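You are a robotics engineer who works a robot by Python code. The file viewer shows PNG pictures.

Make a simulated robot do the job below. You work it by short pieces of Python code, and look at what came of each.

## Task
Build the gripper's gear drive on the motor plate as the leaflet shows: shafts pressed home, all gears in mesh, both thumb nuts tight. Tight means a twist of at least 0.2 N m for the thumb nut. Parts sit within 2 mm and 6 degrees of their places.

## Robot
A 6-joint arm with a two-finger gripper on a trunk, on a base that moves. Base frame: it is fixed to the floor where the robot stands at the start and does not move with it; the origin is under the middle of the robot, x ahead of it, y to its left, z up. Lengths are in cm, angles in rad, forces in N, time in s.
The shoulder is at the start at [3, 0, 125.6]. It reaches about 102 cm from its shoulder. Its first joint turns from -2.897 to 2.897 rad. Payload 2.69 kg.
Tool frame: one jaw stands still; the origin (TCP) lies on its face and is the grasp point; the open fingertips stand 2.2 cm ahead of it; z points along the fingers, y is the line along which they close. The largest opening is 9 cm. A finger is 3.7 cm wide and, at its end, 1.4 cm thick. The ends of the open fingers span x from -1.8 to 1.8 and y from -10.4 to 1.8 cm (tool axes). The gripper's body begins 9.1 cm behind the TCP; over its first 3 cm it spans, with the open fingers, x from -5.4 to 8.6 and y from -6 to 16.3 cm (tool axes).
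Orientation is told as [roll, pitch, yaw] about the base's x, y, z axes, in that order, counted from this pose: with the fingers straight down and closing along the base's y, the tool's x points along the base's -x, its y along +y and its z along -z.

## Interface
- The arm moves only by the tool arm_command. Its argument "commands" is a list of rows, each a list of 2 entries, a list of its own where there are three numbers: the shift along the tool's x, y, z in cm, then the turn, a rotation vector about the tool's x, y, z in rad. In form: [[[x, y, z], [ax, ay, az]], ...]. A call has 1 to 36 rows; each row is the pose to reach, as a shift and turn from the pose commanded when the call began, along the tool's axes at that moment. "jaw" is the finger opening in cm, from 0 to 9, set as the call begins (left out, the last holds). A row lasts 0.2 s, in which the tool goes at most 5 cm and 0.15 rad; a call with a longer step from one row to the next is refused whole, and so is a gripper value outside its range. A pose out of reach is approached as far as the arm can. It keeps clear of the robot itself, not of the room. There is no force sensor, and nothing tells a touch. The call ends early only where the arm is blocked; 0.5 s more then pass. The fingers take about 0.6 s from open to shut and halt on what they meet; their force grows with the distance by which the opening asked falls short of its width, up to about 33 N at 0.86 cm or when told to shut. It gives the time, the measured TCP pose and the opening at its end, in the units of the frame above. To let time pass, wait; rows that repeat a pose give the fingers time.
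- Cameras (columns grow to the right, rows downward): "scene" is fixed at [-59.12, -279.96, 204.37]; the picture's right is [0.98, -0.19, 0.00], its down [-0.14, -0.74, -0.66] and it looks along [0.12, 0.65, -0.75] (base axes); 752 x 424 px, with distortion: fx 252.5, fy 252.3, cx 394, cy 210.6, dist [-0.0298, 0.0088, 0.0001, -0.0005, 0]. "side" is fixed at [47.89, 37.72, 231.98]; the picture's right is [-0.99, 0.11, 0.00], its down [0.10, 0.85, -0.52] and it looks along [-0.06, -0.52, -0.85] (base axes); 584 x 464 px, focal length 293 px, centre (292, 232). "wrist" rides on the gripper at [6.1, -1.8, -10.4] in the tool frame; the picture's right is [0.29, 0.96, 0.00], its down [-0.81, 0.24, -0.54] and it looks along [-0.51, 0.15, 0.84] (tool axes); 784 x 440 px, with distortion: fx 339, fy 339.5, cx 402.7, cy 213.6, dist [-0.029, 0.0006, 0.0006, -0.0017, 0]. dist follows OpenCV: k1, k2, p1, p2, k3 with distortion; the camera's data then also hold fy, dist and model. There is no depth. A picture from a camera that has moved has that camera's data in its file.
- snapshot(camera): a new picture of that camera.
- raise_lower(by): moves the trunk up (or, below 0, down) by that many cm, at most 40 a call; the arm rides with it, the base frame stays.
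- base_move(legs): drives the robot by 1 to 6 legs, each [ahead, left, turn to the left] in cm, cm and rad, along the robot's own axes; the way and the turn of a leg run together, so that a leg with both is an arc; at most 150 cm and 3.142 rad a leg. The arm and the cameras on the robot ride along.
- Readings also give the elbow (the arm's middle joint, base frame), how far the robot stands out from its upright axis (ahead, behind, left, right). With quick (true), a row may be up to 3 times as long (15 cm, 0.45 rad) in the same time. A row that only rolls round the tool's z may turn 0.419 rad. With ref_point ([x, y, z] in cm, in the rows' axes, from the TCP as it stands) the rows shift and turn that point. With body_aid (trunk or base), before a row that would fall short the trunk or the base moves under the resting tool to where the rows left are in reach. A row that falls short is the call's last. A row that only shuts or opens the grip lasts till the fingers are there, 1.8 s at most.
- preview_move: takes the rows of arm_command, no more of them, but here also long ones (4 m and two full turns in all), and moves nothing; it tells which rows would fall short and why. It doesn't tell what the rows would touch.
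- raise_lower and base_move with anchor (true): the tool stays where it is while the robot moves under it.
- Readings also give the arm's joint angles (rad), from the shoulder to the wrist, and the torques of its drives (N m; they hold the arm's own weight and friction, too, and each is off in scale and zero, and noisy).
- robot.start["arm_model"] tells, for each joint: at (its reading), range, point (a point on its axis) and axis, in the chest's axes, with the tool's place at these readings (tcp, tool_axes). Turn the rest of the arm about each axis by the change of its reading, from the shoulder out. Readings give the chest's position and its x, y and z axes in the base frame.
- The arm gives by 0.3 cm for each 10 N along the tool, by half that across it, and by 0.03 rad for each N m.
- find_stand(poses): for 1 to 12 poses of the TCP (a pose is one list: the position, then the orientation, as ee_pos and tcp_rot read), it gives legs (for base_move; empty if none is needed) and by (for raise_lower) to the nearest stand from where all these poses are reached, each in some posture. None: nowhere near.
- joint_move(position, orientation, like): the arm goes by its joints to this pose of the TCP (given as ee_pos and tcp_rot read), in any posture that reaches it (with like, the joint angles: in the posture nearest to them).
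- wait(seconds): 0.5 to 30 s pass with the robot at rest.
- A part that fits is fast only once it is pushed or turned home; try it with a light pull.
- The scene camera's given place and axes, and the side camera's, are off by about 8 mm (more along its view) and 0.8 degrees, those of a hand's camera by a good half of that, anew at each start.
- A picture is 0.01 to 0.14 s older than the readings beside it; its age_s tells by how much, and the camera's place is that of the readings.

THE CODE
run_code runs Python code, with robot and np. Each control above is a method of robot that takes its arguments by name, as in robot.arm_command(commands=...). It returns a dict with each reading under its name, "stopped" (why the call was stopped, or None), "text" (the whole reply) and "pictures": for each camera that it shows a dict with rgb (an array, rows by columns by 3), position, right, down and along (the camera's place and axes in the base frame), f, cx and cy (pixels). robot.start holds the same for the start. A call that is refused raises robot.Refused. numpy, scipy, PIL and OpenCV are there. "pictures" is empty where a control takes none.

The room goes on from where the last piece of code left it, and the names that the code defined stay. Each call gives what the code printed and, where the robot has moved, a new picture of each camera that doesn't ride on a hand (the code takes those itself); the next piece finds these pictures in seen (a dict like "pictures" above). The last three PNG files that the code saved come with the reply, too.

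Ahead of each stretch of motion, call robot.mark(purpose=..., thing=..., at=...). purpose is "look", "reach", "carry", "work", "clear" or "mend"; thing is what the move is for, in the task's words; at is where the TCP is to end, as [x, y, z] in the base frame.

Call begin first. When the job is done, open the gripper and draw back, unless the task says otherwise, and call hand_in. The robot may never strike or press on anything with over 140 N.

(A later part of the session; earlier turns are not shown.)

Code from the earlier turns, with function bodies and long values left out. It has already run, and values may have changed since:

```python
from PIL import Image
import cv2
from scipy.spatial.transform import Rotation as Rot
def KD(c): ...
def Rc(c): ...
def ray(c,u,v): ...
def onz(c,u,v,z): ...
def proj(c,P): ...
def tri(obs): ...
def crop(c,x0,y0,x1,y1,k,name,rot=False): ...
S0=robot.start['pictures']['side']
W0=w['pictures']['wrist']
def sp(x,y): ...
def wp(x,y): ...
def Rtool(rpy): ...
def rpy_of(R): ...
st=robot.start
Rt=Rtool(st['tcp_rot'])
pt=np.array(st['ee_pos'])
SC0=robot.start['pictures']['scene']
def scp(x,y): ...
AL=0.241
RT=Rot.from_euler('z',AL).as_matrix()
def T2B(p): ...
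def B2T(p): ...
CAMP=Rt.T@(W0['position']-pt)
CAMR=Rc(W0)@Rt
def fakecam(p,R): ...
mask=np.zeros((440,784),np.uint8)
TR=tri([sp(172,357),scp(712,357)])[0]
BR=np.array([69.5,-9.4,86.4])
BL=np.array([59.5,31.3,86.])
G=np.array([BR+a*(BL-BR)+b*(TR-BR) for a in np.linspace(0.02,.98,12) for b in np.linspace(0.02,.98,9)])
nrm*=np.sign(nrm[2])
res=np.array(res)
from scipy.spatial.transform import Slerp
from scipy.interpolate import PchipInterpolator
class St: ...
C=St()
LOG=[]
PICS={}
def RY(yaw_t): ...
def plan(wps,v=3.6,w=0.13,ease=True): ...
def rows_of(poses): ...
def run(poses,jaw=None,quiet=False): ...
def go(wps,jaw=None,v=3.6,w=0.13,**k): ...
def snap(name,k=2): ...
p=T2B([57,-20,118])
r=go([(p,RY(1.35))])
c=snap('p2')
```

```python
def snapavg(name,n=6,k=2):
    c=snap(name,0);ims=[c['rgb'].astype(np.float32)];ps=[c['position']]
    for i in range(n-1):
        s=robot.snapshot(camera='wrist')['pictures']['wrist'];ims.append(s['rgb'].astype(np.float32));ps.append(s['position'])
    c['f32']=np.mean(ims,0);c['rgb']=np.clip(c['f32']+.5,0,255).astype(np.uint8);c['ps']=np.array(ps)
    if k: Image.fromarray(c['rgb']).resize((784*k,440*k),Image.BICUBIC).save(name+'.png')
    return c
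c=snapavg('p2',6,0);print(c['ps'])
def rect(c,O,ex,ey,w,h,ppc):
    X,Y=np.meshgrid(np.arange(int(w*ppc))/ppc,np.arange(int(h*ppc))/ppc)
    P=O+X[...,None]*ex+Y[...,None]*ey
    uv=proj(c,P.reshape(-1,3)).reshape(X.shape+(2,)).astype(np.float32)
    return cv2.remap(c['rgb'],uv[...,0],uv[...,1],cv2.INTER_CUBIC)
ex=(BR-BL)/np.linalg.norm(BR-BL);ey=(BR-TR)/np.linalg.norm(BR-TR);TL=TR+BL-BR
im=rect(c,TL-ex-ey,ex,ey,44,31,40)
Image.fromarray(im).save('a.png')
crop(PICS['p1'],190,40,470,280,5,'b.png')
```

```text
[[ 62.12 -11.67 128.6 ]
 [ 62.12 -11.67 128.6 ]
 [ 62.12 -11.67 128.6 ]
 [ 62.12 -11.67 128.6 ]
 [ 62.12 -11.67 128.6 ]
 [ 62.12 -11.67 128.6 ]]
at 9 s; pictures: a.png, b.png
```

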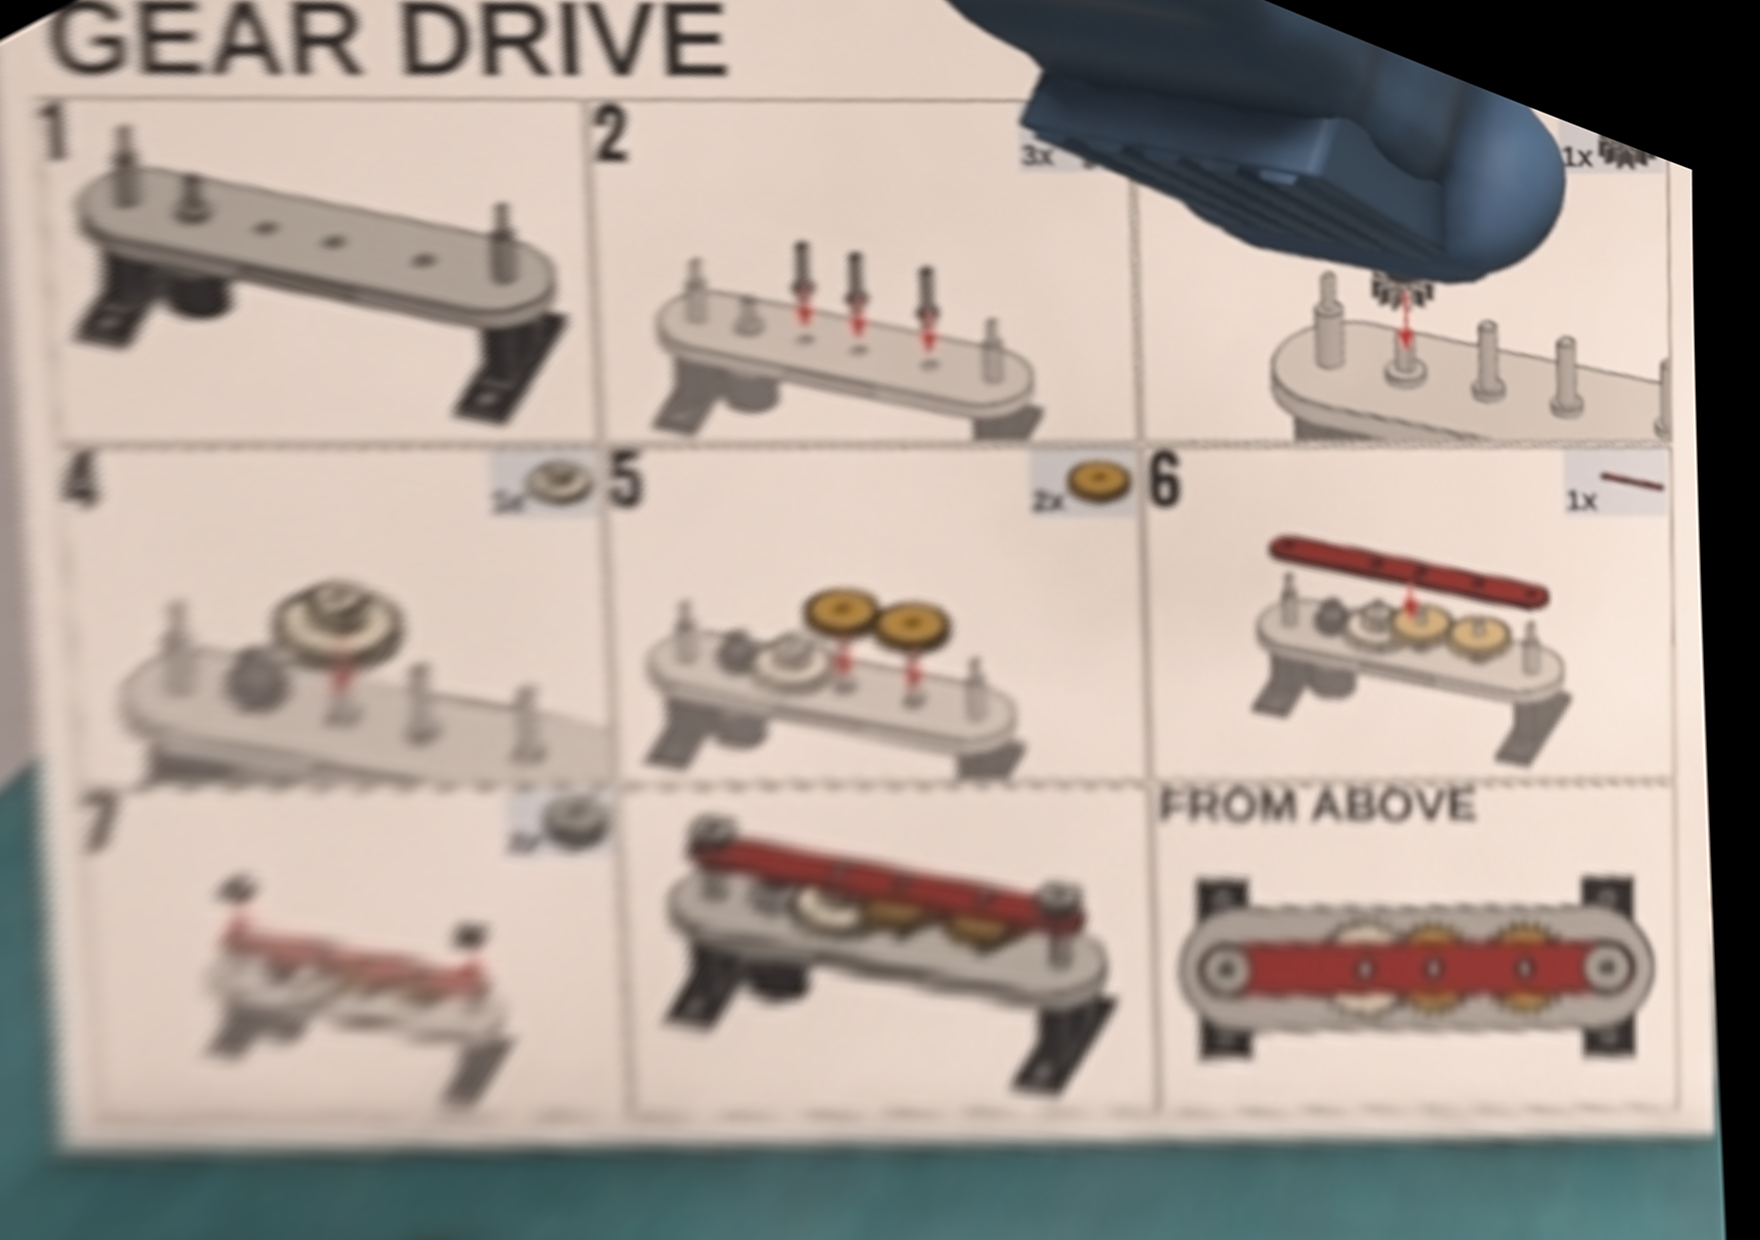

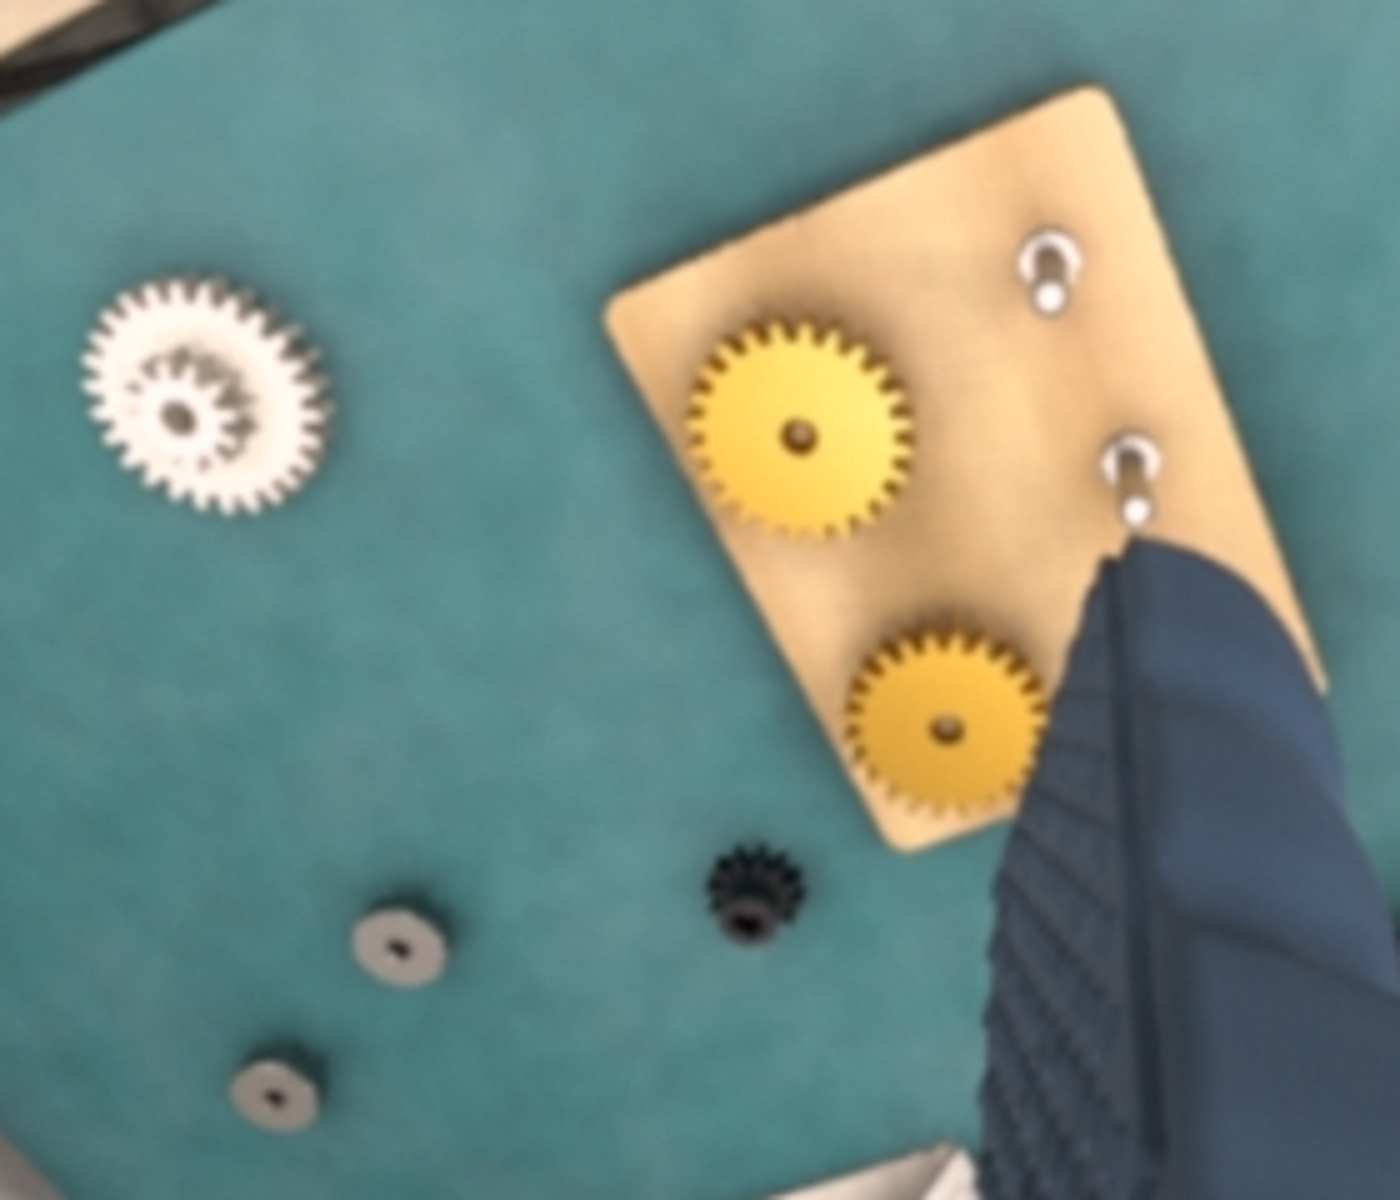

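```python
for k in ['p0','p1','p2']:
    c=PICS[k];print(k,c['Rm'].T@(c['position']-c['ee']),Rot.from_matrix((Rc(c)@c['Rm']).T@CAMR).as_rotvec(), c['r']['chest position'],c['r']['chest axes'][2],c['r']['robot x, y, heading'])
r2=robot.wait(seconds=0.5);print(r2['text']);print(C.last['text'])
s=robot.snapshot(camera='wrist');print(s.keys(),s['pictures']['wrist']['position'])
crop(PICS['p2'],400,0,540,220,6,'a.png')
```

```text
p0 [  6.026  -1.963 -10.32 ] [-0.003 -0.001 -0.001] [14.09, -23.19, 125.52] [0.0028, -0.0023, 1.0] [13.57, -22.94, 0.233]
p1 [  6.046  -1.769 -10.492] [-0.003 -0.001 -0.001] [14.07, -22.94, 125.48] [0.0026, -0.0006, 1.0] [13.56, -22.92, 0.233]
p2 [  6.226  -1.897 -10.338] [-0.002  0.002  0.   ] [14.03, -22.71, 125.56] [0.0024, 0.0008, 1.0] [13.56, -22.92, 0.233]
time_s: 9.2
ee_pos: [60.1, -5.52, 118.23]
tcp_rot: [0.0, 0.004, 1.589]
gripper_width: 9.0
joint angles: [-0.129, 0.281, 0.0, 1.998, -0.003, 0.86, -1.222]
joint torques: [-0.15, -11.05, -1.61, -8.17, -0.02, 0.08, -0.07]
elbow: [30.78, -16.77, 163.69]
trunk travel left (down, up): [-32.5, 21.5]
robot x, y, heading: [13.56, -22.92, 0.233]
stands out: [59.8, 27.0, 27.0, 27.0]
chest position: [14.03, -22.7, 125.56]
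chest axes: [[0.9723, 0.2337, -0.0025], [-0.2337, 0.9723, -0.0003], [0.0024, 0.0009, 1.0]]
time_s: 8.7
ee_pos: [60.11, -5.5, 118.25]
tcp_rot: [0.0, 0.002, 1.589]
gripper_width: 9.0
joint angles: [-0.129, 0.281, 0.0, 1.997, -0.003, 0.86, -1.222]
joint torques: [0.04, -11.27, -1.23, -8.22, -0.02, -0.04, -0.09]
elbow: [30.78, -16.77, 163.69]
joints allow a turn about the tool's z of: [4.189, -1.745]
trunk travel left (down, up): [-32.5, 21.5]
robot x, y, heading: [13.56, -22.92, 0.233]
stands out: [59.8, 27.0, 27.0, 27.0]
chest position: [14.03, -22.71, 125.56]
chest axes: [[0.9723, 0.2337, -0.0025], [-0.2337, 0.9723, -0.0002], [0.0024, 0.0008, 1.0]]
dict_keys(['stopped', 'text', 'taken', 'pictures']) [ 62.11 -11.69 128.58]
at 9 s; pictures: scene, side, a.png
```

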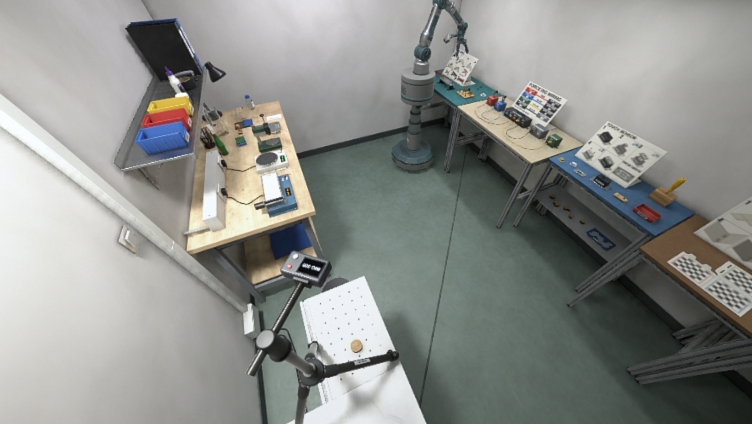

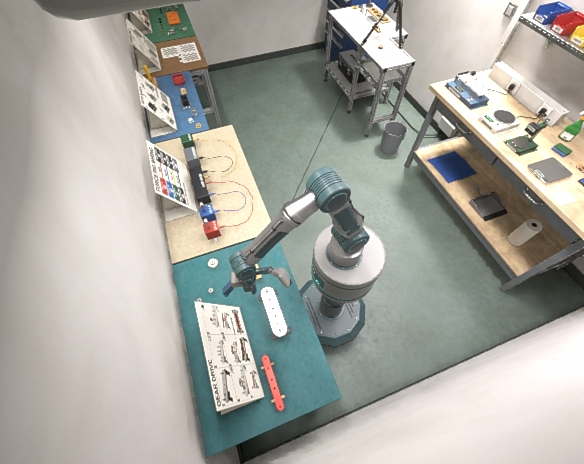

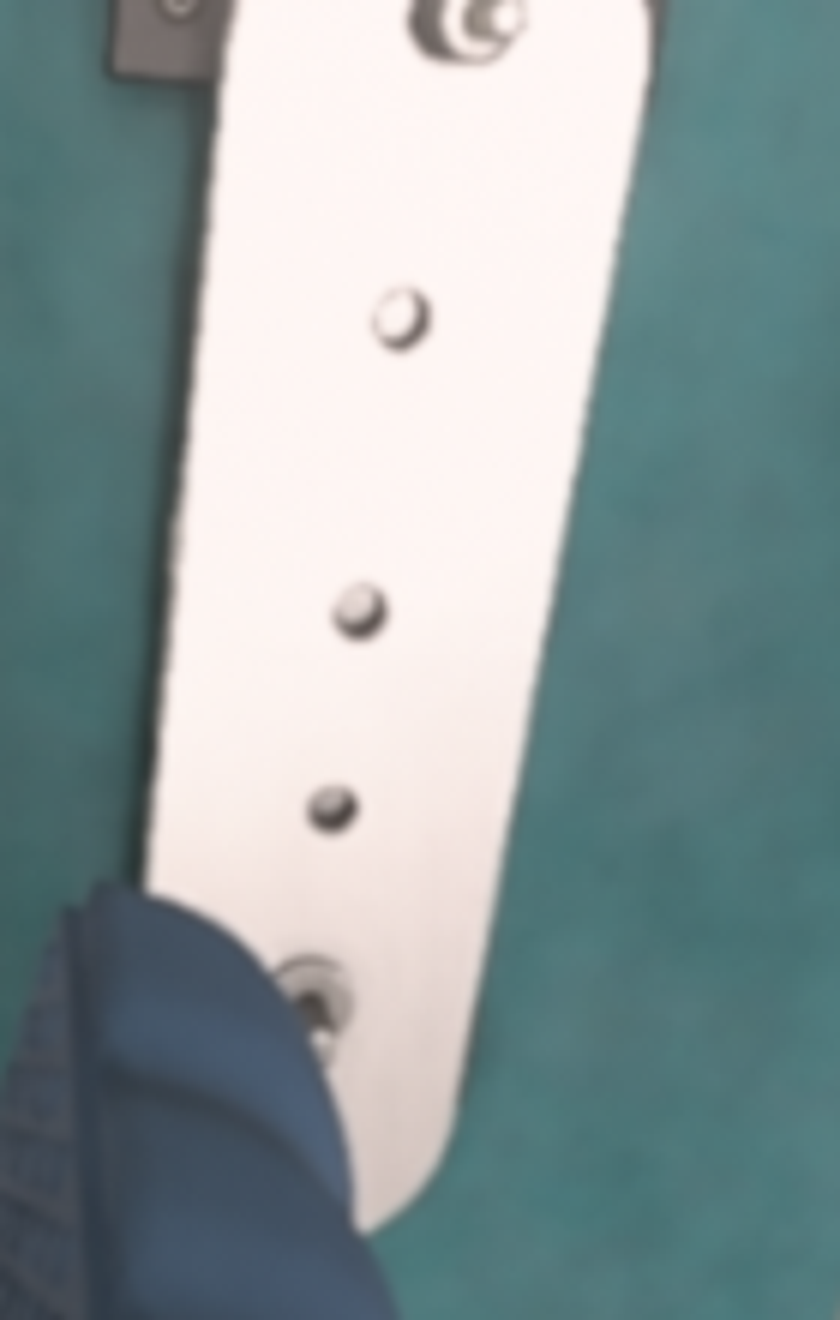

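```python
robot.mark(purpose="reach",thing="shaft",at=T2B([52.1,-39.7,91]).tolist())
r=go([(T2B([49.5,-27,105]),RY(np.pi/2))],jaw=4.5)
c=snapavg('p3')
r=go([(T2B([51.3,-41,102]),RY(np.pi/2))])
c=snapavg('p4')
```

```text
t=11.3 T-pos [ 49.388 -26.936 105.11 ] meas-cmd [-0.112  0.064  0.11 ] rot [-0.001  0.002  0.001] jaw 4.51 stopped None
   q [0.031, 0.391, 0.0, 2.323, -0.002, 0.426, -1.604] tau [-0.14, -10.99, -1.4, -6.29, -0.11, -0.02, -0.05] chest z 125.56
t=13.5 T-pos [ 51.341 -41.03  102.04 ] meas-cmd [ 0.041 -0.03   0.04 ] rot [-0.     0.002  0.001] jaw 4.51 stopped None
   q [0.361, 0.531, 0.0, 2.189, 0.0, 0.421, -1.937] tau [-0.4, -12.59, -1.5, -6.13, -0.04, 0.01, -0.03] chest z 125.61
at 14 s; pictures: scene, side, p3.png, p4.png
```

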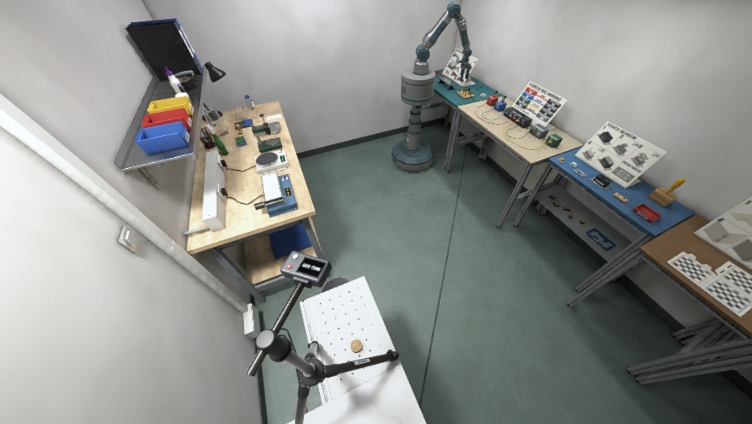

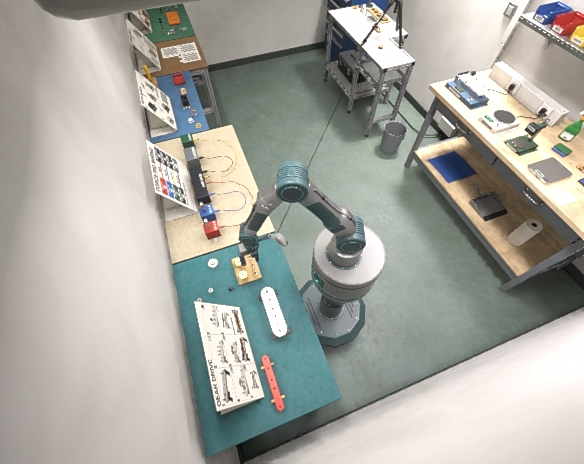

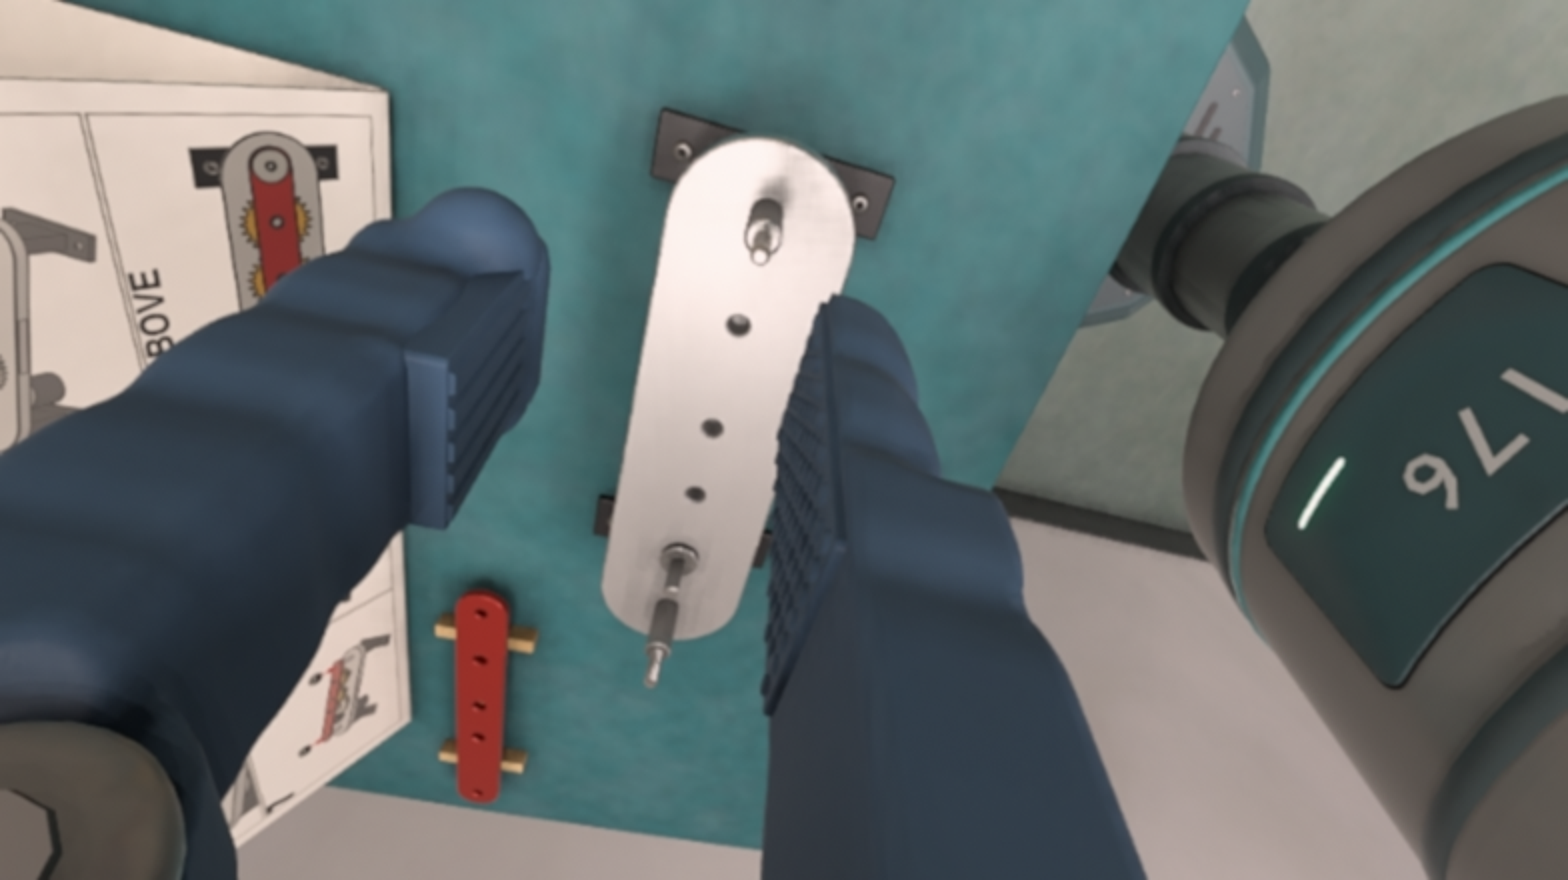

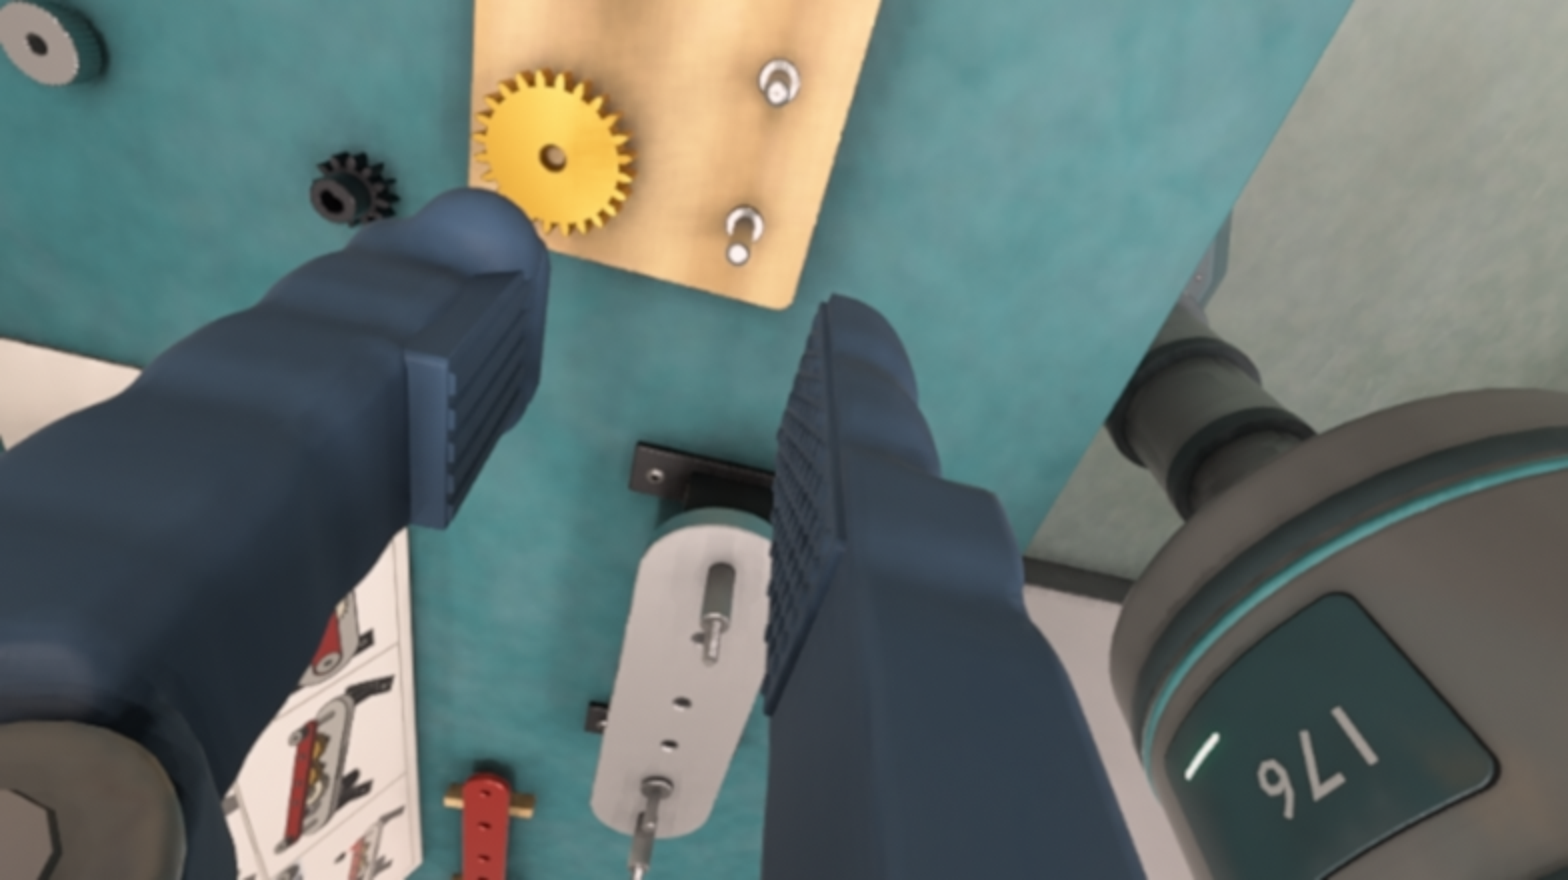

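```python
PICS['w0']=dict(W0);PICS['w0'].update(ee=np.array(st['ee_pos']),Rm=Rtool(st['tcp_rot']),r=st)
def tiles(items,name,half=20,k=10,cols=4,gam=1.0):
    T=[]
    for nm,u,v in items:
        im=PICS[nm]['rgb'] if isinstance(nm,str) else nm['rgb']
        u0,v0=int(round(u))-half,int(round(v))-half
        M=np.array([[k,0,-(u0)*k],[0,k,-(v0)*k]],float)
        t=cv2.warpAffine(im,M,(2*half*k,2*half*k),flags=cv2.INTER_CUBIC)
        if gam!=1: t=(255*(t/255.)**gam).astype(np.uint8)
        t=np.ascontiguousarray(t)
        for x in range(u0,u0+2*half):
            if x%10==0: cv2.line(t,((x-u0)*k,0),((x-u0)*k,8),(255,0,0),1);cv2.putText(t,str(x),((x-u0)*k+2,20),0,.4,(255,0,0),1)
        for y in range(v0,v0+2*half):
            if y%10==0: cv2.line(t,(0,(y-v0)*k),(8,(y-v0)*k),(255,0,0),1);cv2.putText(t,str(y),(10,(y-v0)*k+4),0,.4,(255,0,0),1)
        cv2.drawMarker(t,(int((u-u0)*k),int((v-v0)*k)),(0,255,0),cv2.MARKER_CROSS,9,1)
        if isinstance(nm,str): cv2.putText(t,nm,(2*half*k-60,2*half*k-8),0,.5,(0,0,255),1)
        T.append(t)
    while len(T)%cols: T.append(np.zeros_like(T[0]))
    Image.fromarray(np.vstack([np.hstack(T[i:i+cols]) for i in range(0,len(T),cols)])).save(name)
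tiles([('p3',381,117),('p3',369,162),('p3',338,285),('p3',329,325),('p4',389,41),('p4',371,118),('p4',177,95),('p4',25,22),('p4',357,295),('p4',355,318),('p4',326,402),('p4',276,78)],'a.png',half=25,k=9,gam=.8)
```

```text
at 14 s; pictures: a.png
```

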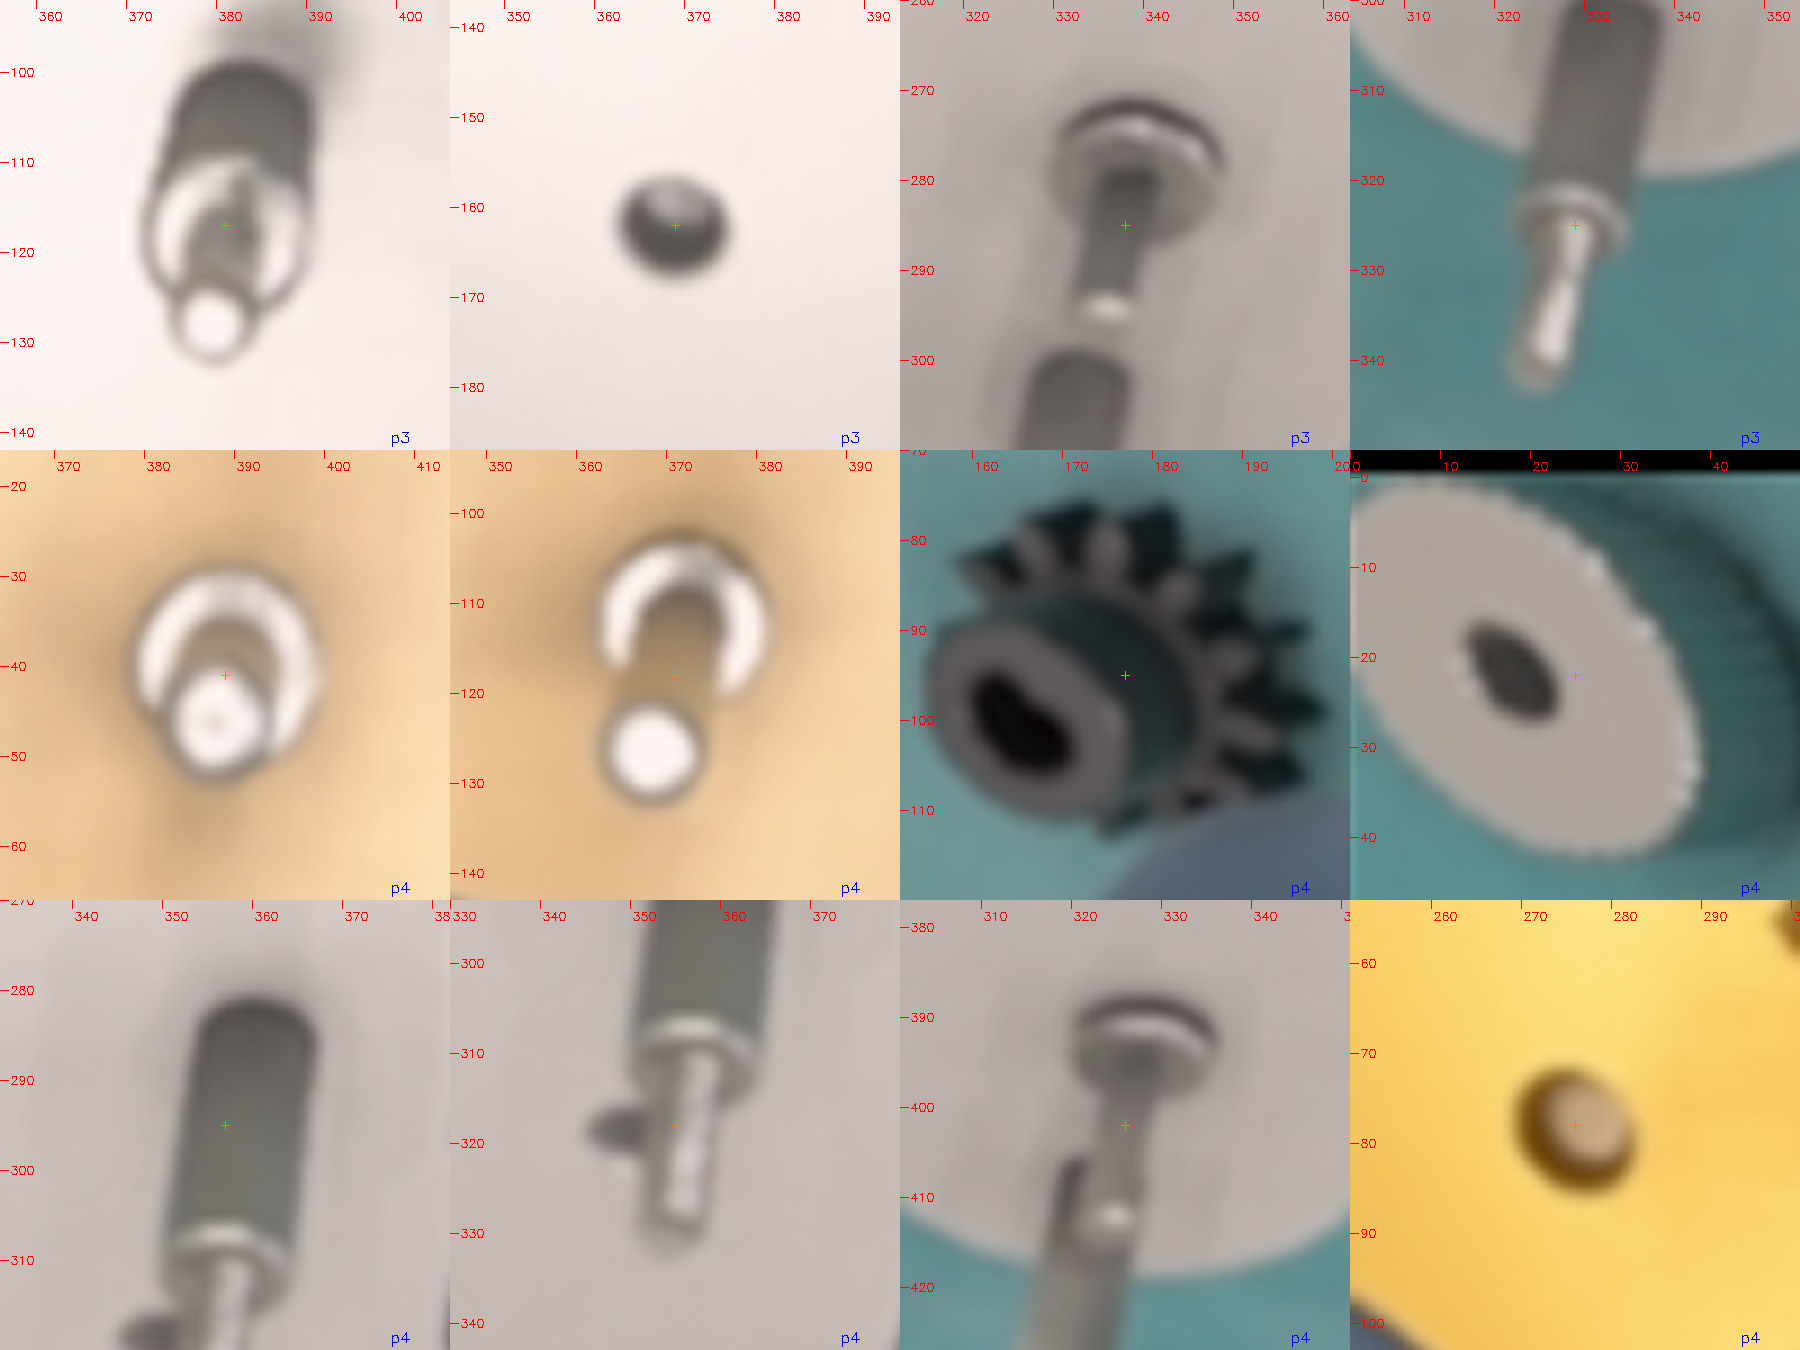

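```python
from scipy.ndimage import map_coordinates, gaussian_filter
def gray(c,ch=None):
    im=c.get('f32',c['rgb'].astype(np.float32))
    return im.mean(2) if ch is None else im@np.array(ch,np.float32)
def fitcirc(c,u,v,z,r,pol=1,ch=None,rng=2.5,arc=None,it=3,ret=False):
    g=gray(c,ch);P=onz(c,u,v,z)
    th=np.linspace(0,2*np.pi,48,endpoint=False)
    E=proj(c,P+r*np.c_[np.cos(th),np.sin(th),0*th]);ctr=proj(c,P)[0];E=E-ctr
    tg=np.roll(E,-1,0)-np.roll(E,1,0);N=np.c_[tg[:,1],-tg[:,0]];N/=np.linalg.norm(N,axis=1)[:,None];N*=np.sign((N*E).sum(1))[:,None]
    if arc is not None:
        a=np.degrees(np.arctan2(E[:,1],E[:,0]));m=((a-arc[0])%360)<=((arc[1]-arc[0])%360);E=E[m];N=N[m]
    x=np.array([u,v,1.])
    for i in range(it):
        s=np.arange(-rng,rng+.01,.1);Q=x[:2]+x[2]*E
        S=Q[:,None]+s[None,:,None]*N[:,None]
        f=lambda S:map_coordinates(g,[S[...,1],S[...,0]],order=3,mode='nearest')
        d=(f(S+.4*N[:,None])-f(S-.4*N[:,None]));d=d*pol if pol else abs(d)
        j=d.argmax(1);wt=np.clip(d.max(1),0,None);wt=np.sqrt(np.minimum(wt/ (np.median(wt)+1e-6),1))*((j>0)&(j<len(s)-1))
        A=np.c_[N,(N*E).sum(1)];b=s[j];ww=wt.copy()
        for _ in range(5):
            dx=np.linalg.lstsq(A*ww[:,None],b*ww,rcond=None)[0];e=b-A@dx;ww=wt/np.sqrt(1+(e/.3)**2)
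        x+=dx;rng=max(1.2,rng*.7)
    return x[0],x[1],x[2]*r,np.median(abs(e))
OBS={}
def addc(name,view,u,v,z,r,pol=1,sig=.3,**k):
    a=fitcirc(PICS[view],u,v,z,r,pol,**k);OBS.setdefault(name,{})[view]=(a[0],a[1],sig);print(name,view,np.round(a,3));return (view,a[0],a[1])
def addp(name,view,u,v,sig=.7): OBS.setdefault(name,{})[view]=(u,v,sig);return (view,u,v)
h=lambda x,y:(x/2-.25,y/2-.25)
L=[]
for nm,vw,xy in [('h3','p2',(933,105)),('h2','p2',(920,203)),('h1','p2',(910,269)),('h3','p3',(738,324)),('h2','p3',(712,428)),('h1','p3',(695,493)),('h2','p4',(681,703)),('h1','p4',(668,745)),('h3','w0',(1223,540)),('h2','w0',(1281,542)),('h1','w0',(1323,543))]:
    L.append(addc(nm,vw,*h(*xy),91.6,.45))
for nm,vw,xy in [('b1','p2',(731,450)),('b2','p2',(731,497)),('b3','p2',(732,544)),('b4','p2',(732,577)),('b5','p2',(734,637)),('b1','p3',(481,613)),('b2','p3',(479,660)),('b3','p3',(478,707)),('b4','p3',(478,737))]:
    L.append(addc(nm,vw,*h(*xy),87.3,.4,ch=[1,0,0],sig=.6))
for nm,vw,xy,z,rr,pol in [('y1','p1',(699,254),89,.38,1),('y2','p1',(758,372),89,.38,1),('y2','p4',(552,157),89,.38,1),('n1','p1',(539,458),86.7,1.2,-1),('n2','p1',(490,518),86.7,1.2,-1),('n1','p4',(37,44),86.7,.3,1),('wh','p1',(451,247),87.5,.38,1),('s1','p1',(800,199),91,.25,-1),('s2','p1',(834,284),91,.25,-1),('s2','p4',(777,92),91,.25,-1),('s3','p4',(737,253),91,.25,-1),('pR','p3',(760,256),96.5,.2,-1)]:
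    L.append(addc(nm,vw,*h(*xy),z,rr,pol,ch=[1,0,0] if nm[0]=='n' else ([0,0,1] if nm[0]=='s' else None)))
tiles(L,'a.png',half=12,k=9,cols=8,gam=.8)
L2=[('p1',*h(1003,451)),('p3',*h(860,203)),('w0',*h(1155,461)),('p3',*h(683,150)),('p4',*h(655,476)),('w0',*h(1128,530)),('p1',*h(1013,431)),('p3',*h(894,178)),('w0',*h(1139,447)),('p3',*h(664,108)),('p4',*h(638,442)),('p3',*h(651,175)),('p4',*h(630,489)),('p2',*h(837,25)),('p1',*h(765,539)),('p2',*h(641,4)),('p3',*h(388,92)),('w0',*h(1103,621)),('p2',*h(673,580)),('p3',*h(411,719)),('p4',*h(422,862)),('w0',*h(1493,626)),('p1',*h(1019,459)),('p3',*h(876,239))]
tiles(L2,'b.png',half=12,k=12,cols=6,gam=.7)
```

```text
h3 p2 [466.199  52.554   0.491   0.025]
h2 p2 [459.449 101.375   0.488   0.073]
h1 p2 [454.882 134.238   0.456   0.065]
h3 p3 [368.821 162.06    0.456   0.069]
h2 p3 [355.826 213.612   0.444   0.066]
h1 p3 [347.446 246.7     0.419   0.163]
h2 p4 [340.794 350.623   0.369   0.163]
h1 p4 [334.54  371.479   0.325   0.178]
h3 w0 [610.98  269.468   0.319   0.124]
h2 w0 [639.454 270.06    0.333   0.19 ]
h1 w0 [660.714 270.559   0.335   0.16 ]
b1 p2 [365.194 224.642   0.293   0.076]
b2 p2 [365.414 248.274   0.368   0.081]
b3 p2 [365.603 271.713   0.342   0.11 ]
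b4 p2 [365.928 288.399   0.346   0.114]
b5 p2 [366.448 318.287   0.312   0.029]
b1 p3 [240.42  306.131   0.266   0.13 ]
b2 p3 [239.93  329.442   0.352   0.13 ]
b3 p3 [239.512 352.522   0.335   0.119]
b4 p3 [239.354 367.929   0.323   0.148]
y1 p1 [349.392 126.812   0.414   0.029]
y2 p1 [378.98  185.347   0.422   0.018]
y2 p4 [276.078  78.641   0.437   0.062]
n1 p1 [269.419 229.236   1.319   0.112]
n2 p1 [244.411 258.987   1.32    0.102]
n1 p4 [18.038 21.774  0.324  0.126]
wh p1 [225.186 123.195   0.391   0.026]
s1 p1 [399.553  98.901   0.268   0.066]
s2 p1 [416.826 141.667   0.268   0.077]
s2 p4 [388.197  45.98    0.263   0.127]
s3 p4 [368.516 126.462   0.281   0.071]
pR p3 [379.549 127.686   0.182   0.076]
at 14 s; pictures: a.png, b.png
```

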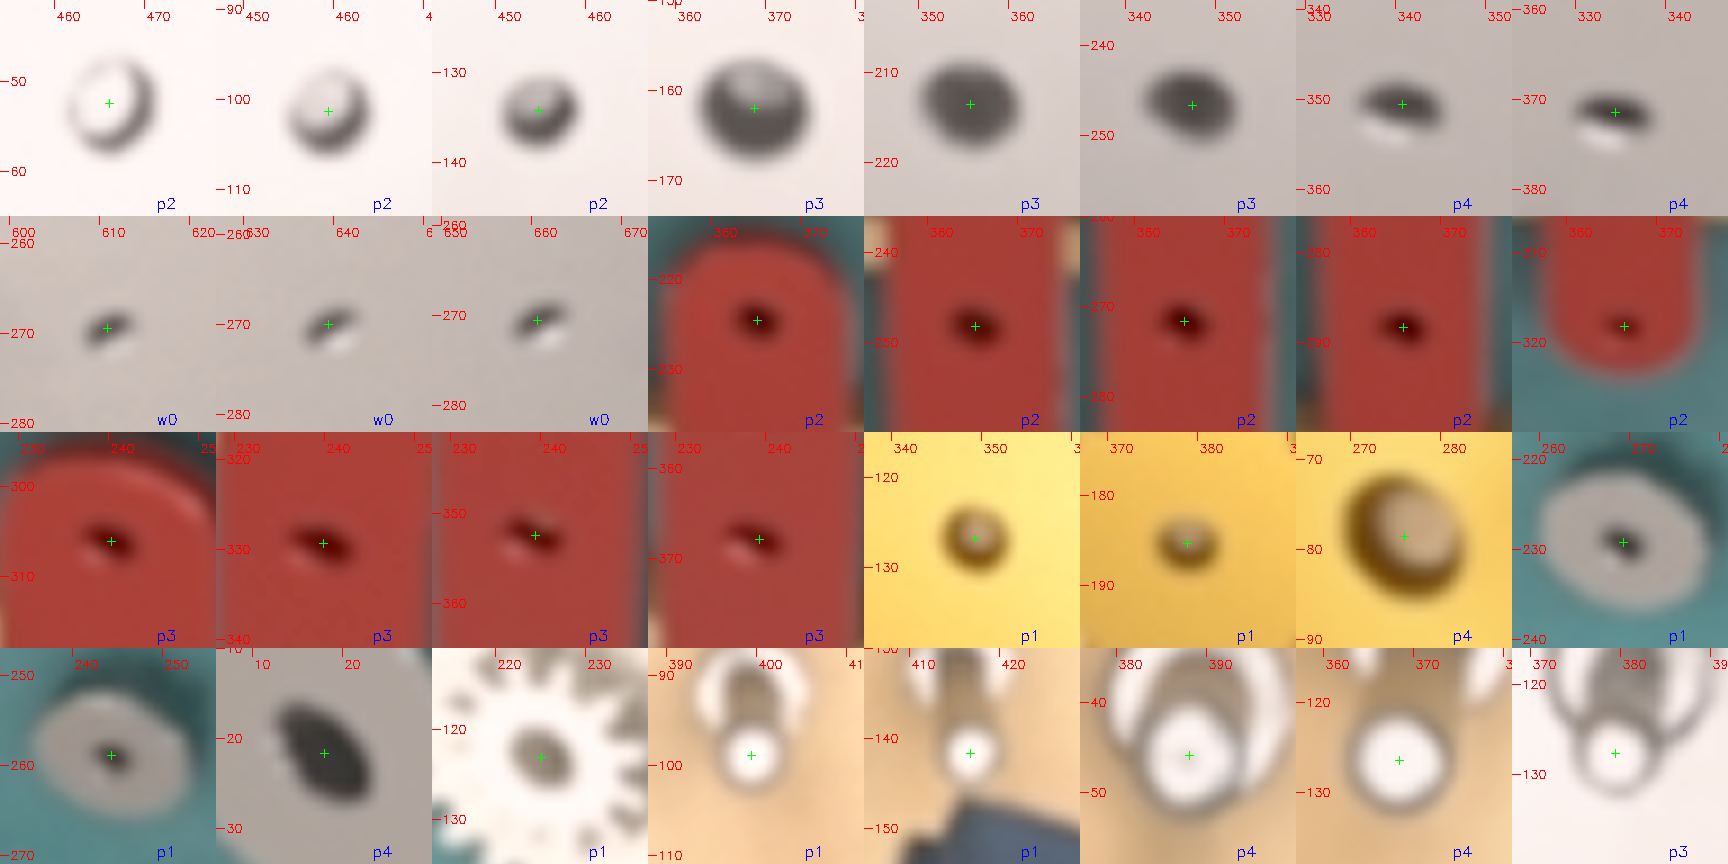

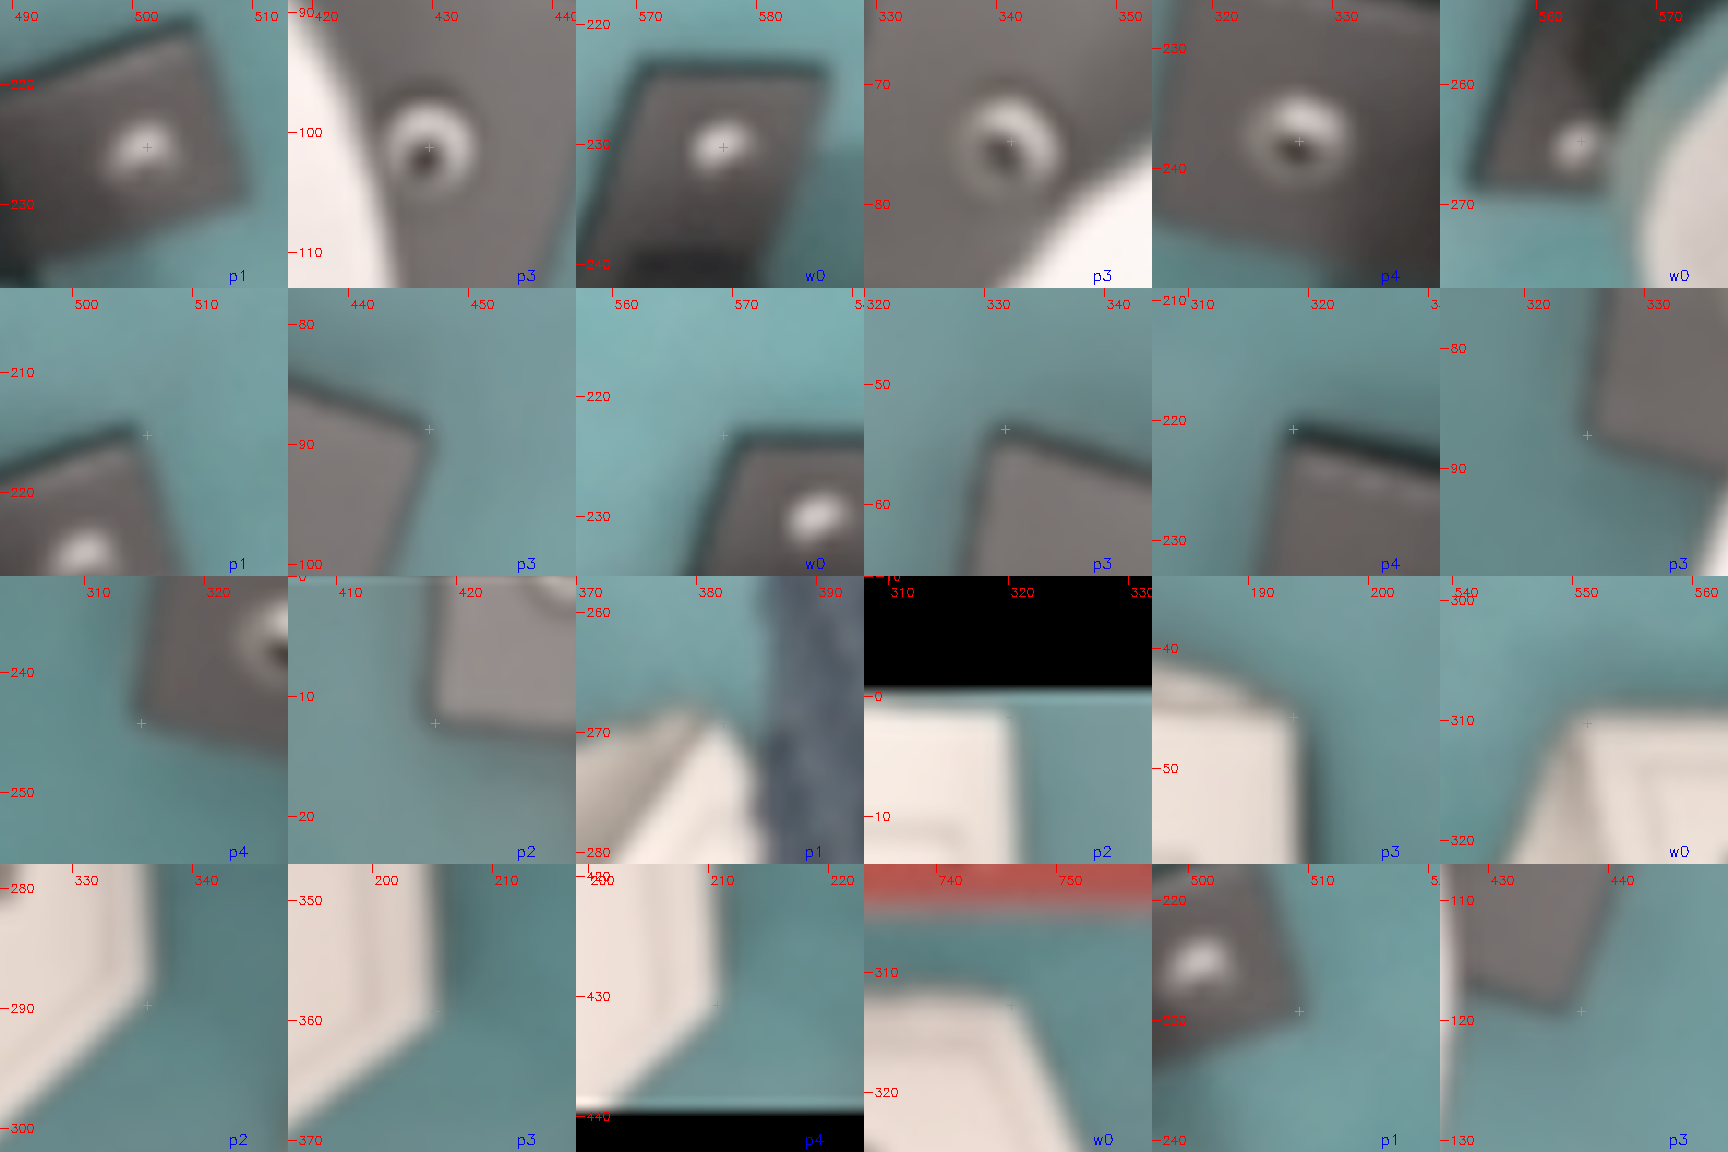

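```python
for nm in ['h2','h1']: del OBS[nm]['p4']
for nm in ['h1','h2','h3']: u,v,s=OBS[nm]['w0'];OBS[nm]['w0']=(u+.5,v+.7,.8)
for nm in ['b1','b2','b3','b4']: u,v,s=OBS[nm]['p3'];OBS[nm]['p3']=(u-.3,v+.5,.7)
u,v,s=OBS['h1']['p3'];OBS['h1']['p3']=(u-.2,v+.1,.4)
addp('scFR','p1',501.0,226.0,.6);addp('scFR','p3',429.4,101.9,.5);addp('scFR','w0',577.4,230.6,.7)
addp('scBR','p3',341.2,75.5,.5);addp('scBR','p4',327.0,238.3,.5)
addp('fFR','p1',505.3,214.4,.6);addp('fFR','p3',446.7,88.4,.6);addp('fFR','w0',570.0,222.9,.7)
addp('fBR','p3',331.3,53.5,.6);addp('fBR','p4',318.6,220.3,.6)
addp('fBR2','p3',325.0,87.4,.6);addp('fBR2','p4',314.2,244.2,.6);addp('fBR2','p2',417.9,12.4,.7)
addp('fFR2','p1',509.9,229.9,.6);addp('fFR2','p3',436.7,119.7,.6)
addp('lBR','p2',320.2,1.2,.6);addp('lBR','p3',193.7,45.6,.6)
addp('lBL','p2',336.8,288.8,.6);addp('lBL','p3',205.4,359.4,.6);addp('lBL','p4',211.0,430.5,.6)
# nominal mount from all readings
def chestT(r):
    A=np.array(r['chest axes'],float).T;U,_,Vt=np.linalg.svd(A);return np.array(r['chest position'],float),U@Vt
CH0=chestT(PICS['p0']['r'])
def leaned(p,R,r):
    pc,Rch=chestT(r);D=Rch@CH0[1].T
    return pc+D@(p-CH0[0]),D@R
def nominal():
    ks=list(PICS)
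    P=np.array([PICS[k]['Rm'].T@(PICS[k]['position']-PICS[k]['ee']) for k in ks])
    Rr=Rot.from_matrix(np.array([Rc(PICS[k])@PICS[k]['Rm'] for k in ks])).mean().as_matrix()
    return P,Rr
P_,NR=nominal();NP=np.array([6.1,-1.8,-10.4]);print(P_.mean(0),P_.std(0))
for k in ['p0','p1','p2','p3','p4']:
    c=PICS[k];p,R=leaned(c['cp'],c['cR'],c['r']);Rcm=Rot.from_matrix(Rc(c).T@NR).as_matrix()
    print(k,B2T(c['ee']-p),B2T(c['position']-R@NP-p),B2T(Rot.from_matrix(c['Rm']@R.T).as_rotvec()),B2T(Rot.from_matrix(Rcm@R.T).as_rotvec()))
```

```text
[  6.085  -1.863 -10.409] [0.07  0.096 0.092]
p0 [-0. -0. -0.] [ 0.073 -0.163 -0.081] [ 0.  0. -0.] [ 0.001 -0.001  0.001]
p1 [-0.001 -0.302  0.246] [ 0.011 -0.245  0.336] [ 0.    -0.     0.001] [0.002 0.    0.002]
p2 [ 0.006 -0.141  0.244] [ 0.062 -0.298  0.175] [ 0.001  0.    -0.002] [-0.     0.001 -0.002]
p3 [-0.152 -0.317  0.079] [ 0.049 -0.34   0.203] [0.002 0.002 0.001] [ 0.002  0.002 -0.   ]
p4 [ 0.1   -0.247 -0.061] [ 0.035 -0.249 -0.012] [0.002 0.002 0.001] [ 0.001 -0.     0.001]
at 14 s; pictures: none, as the robot has not moved
```

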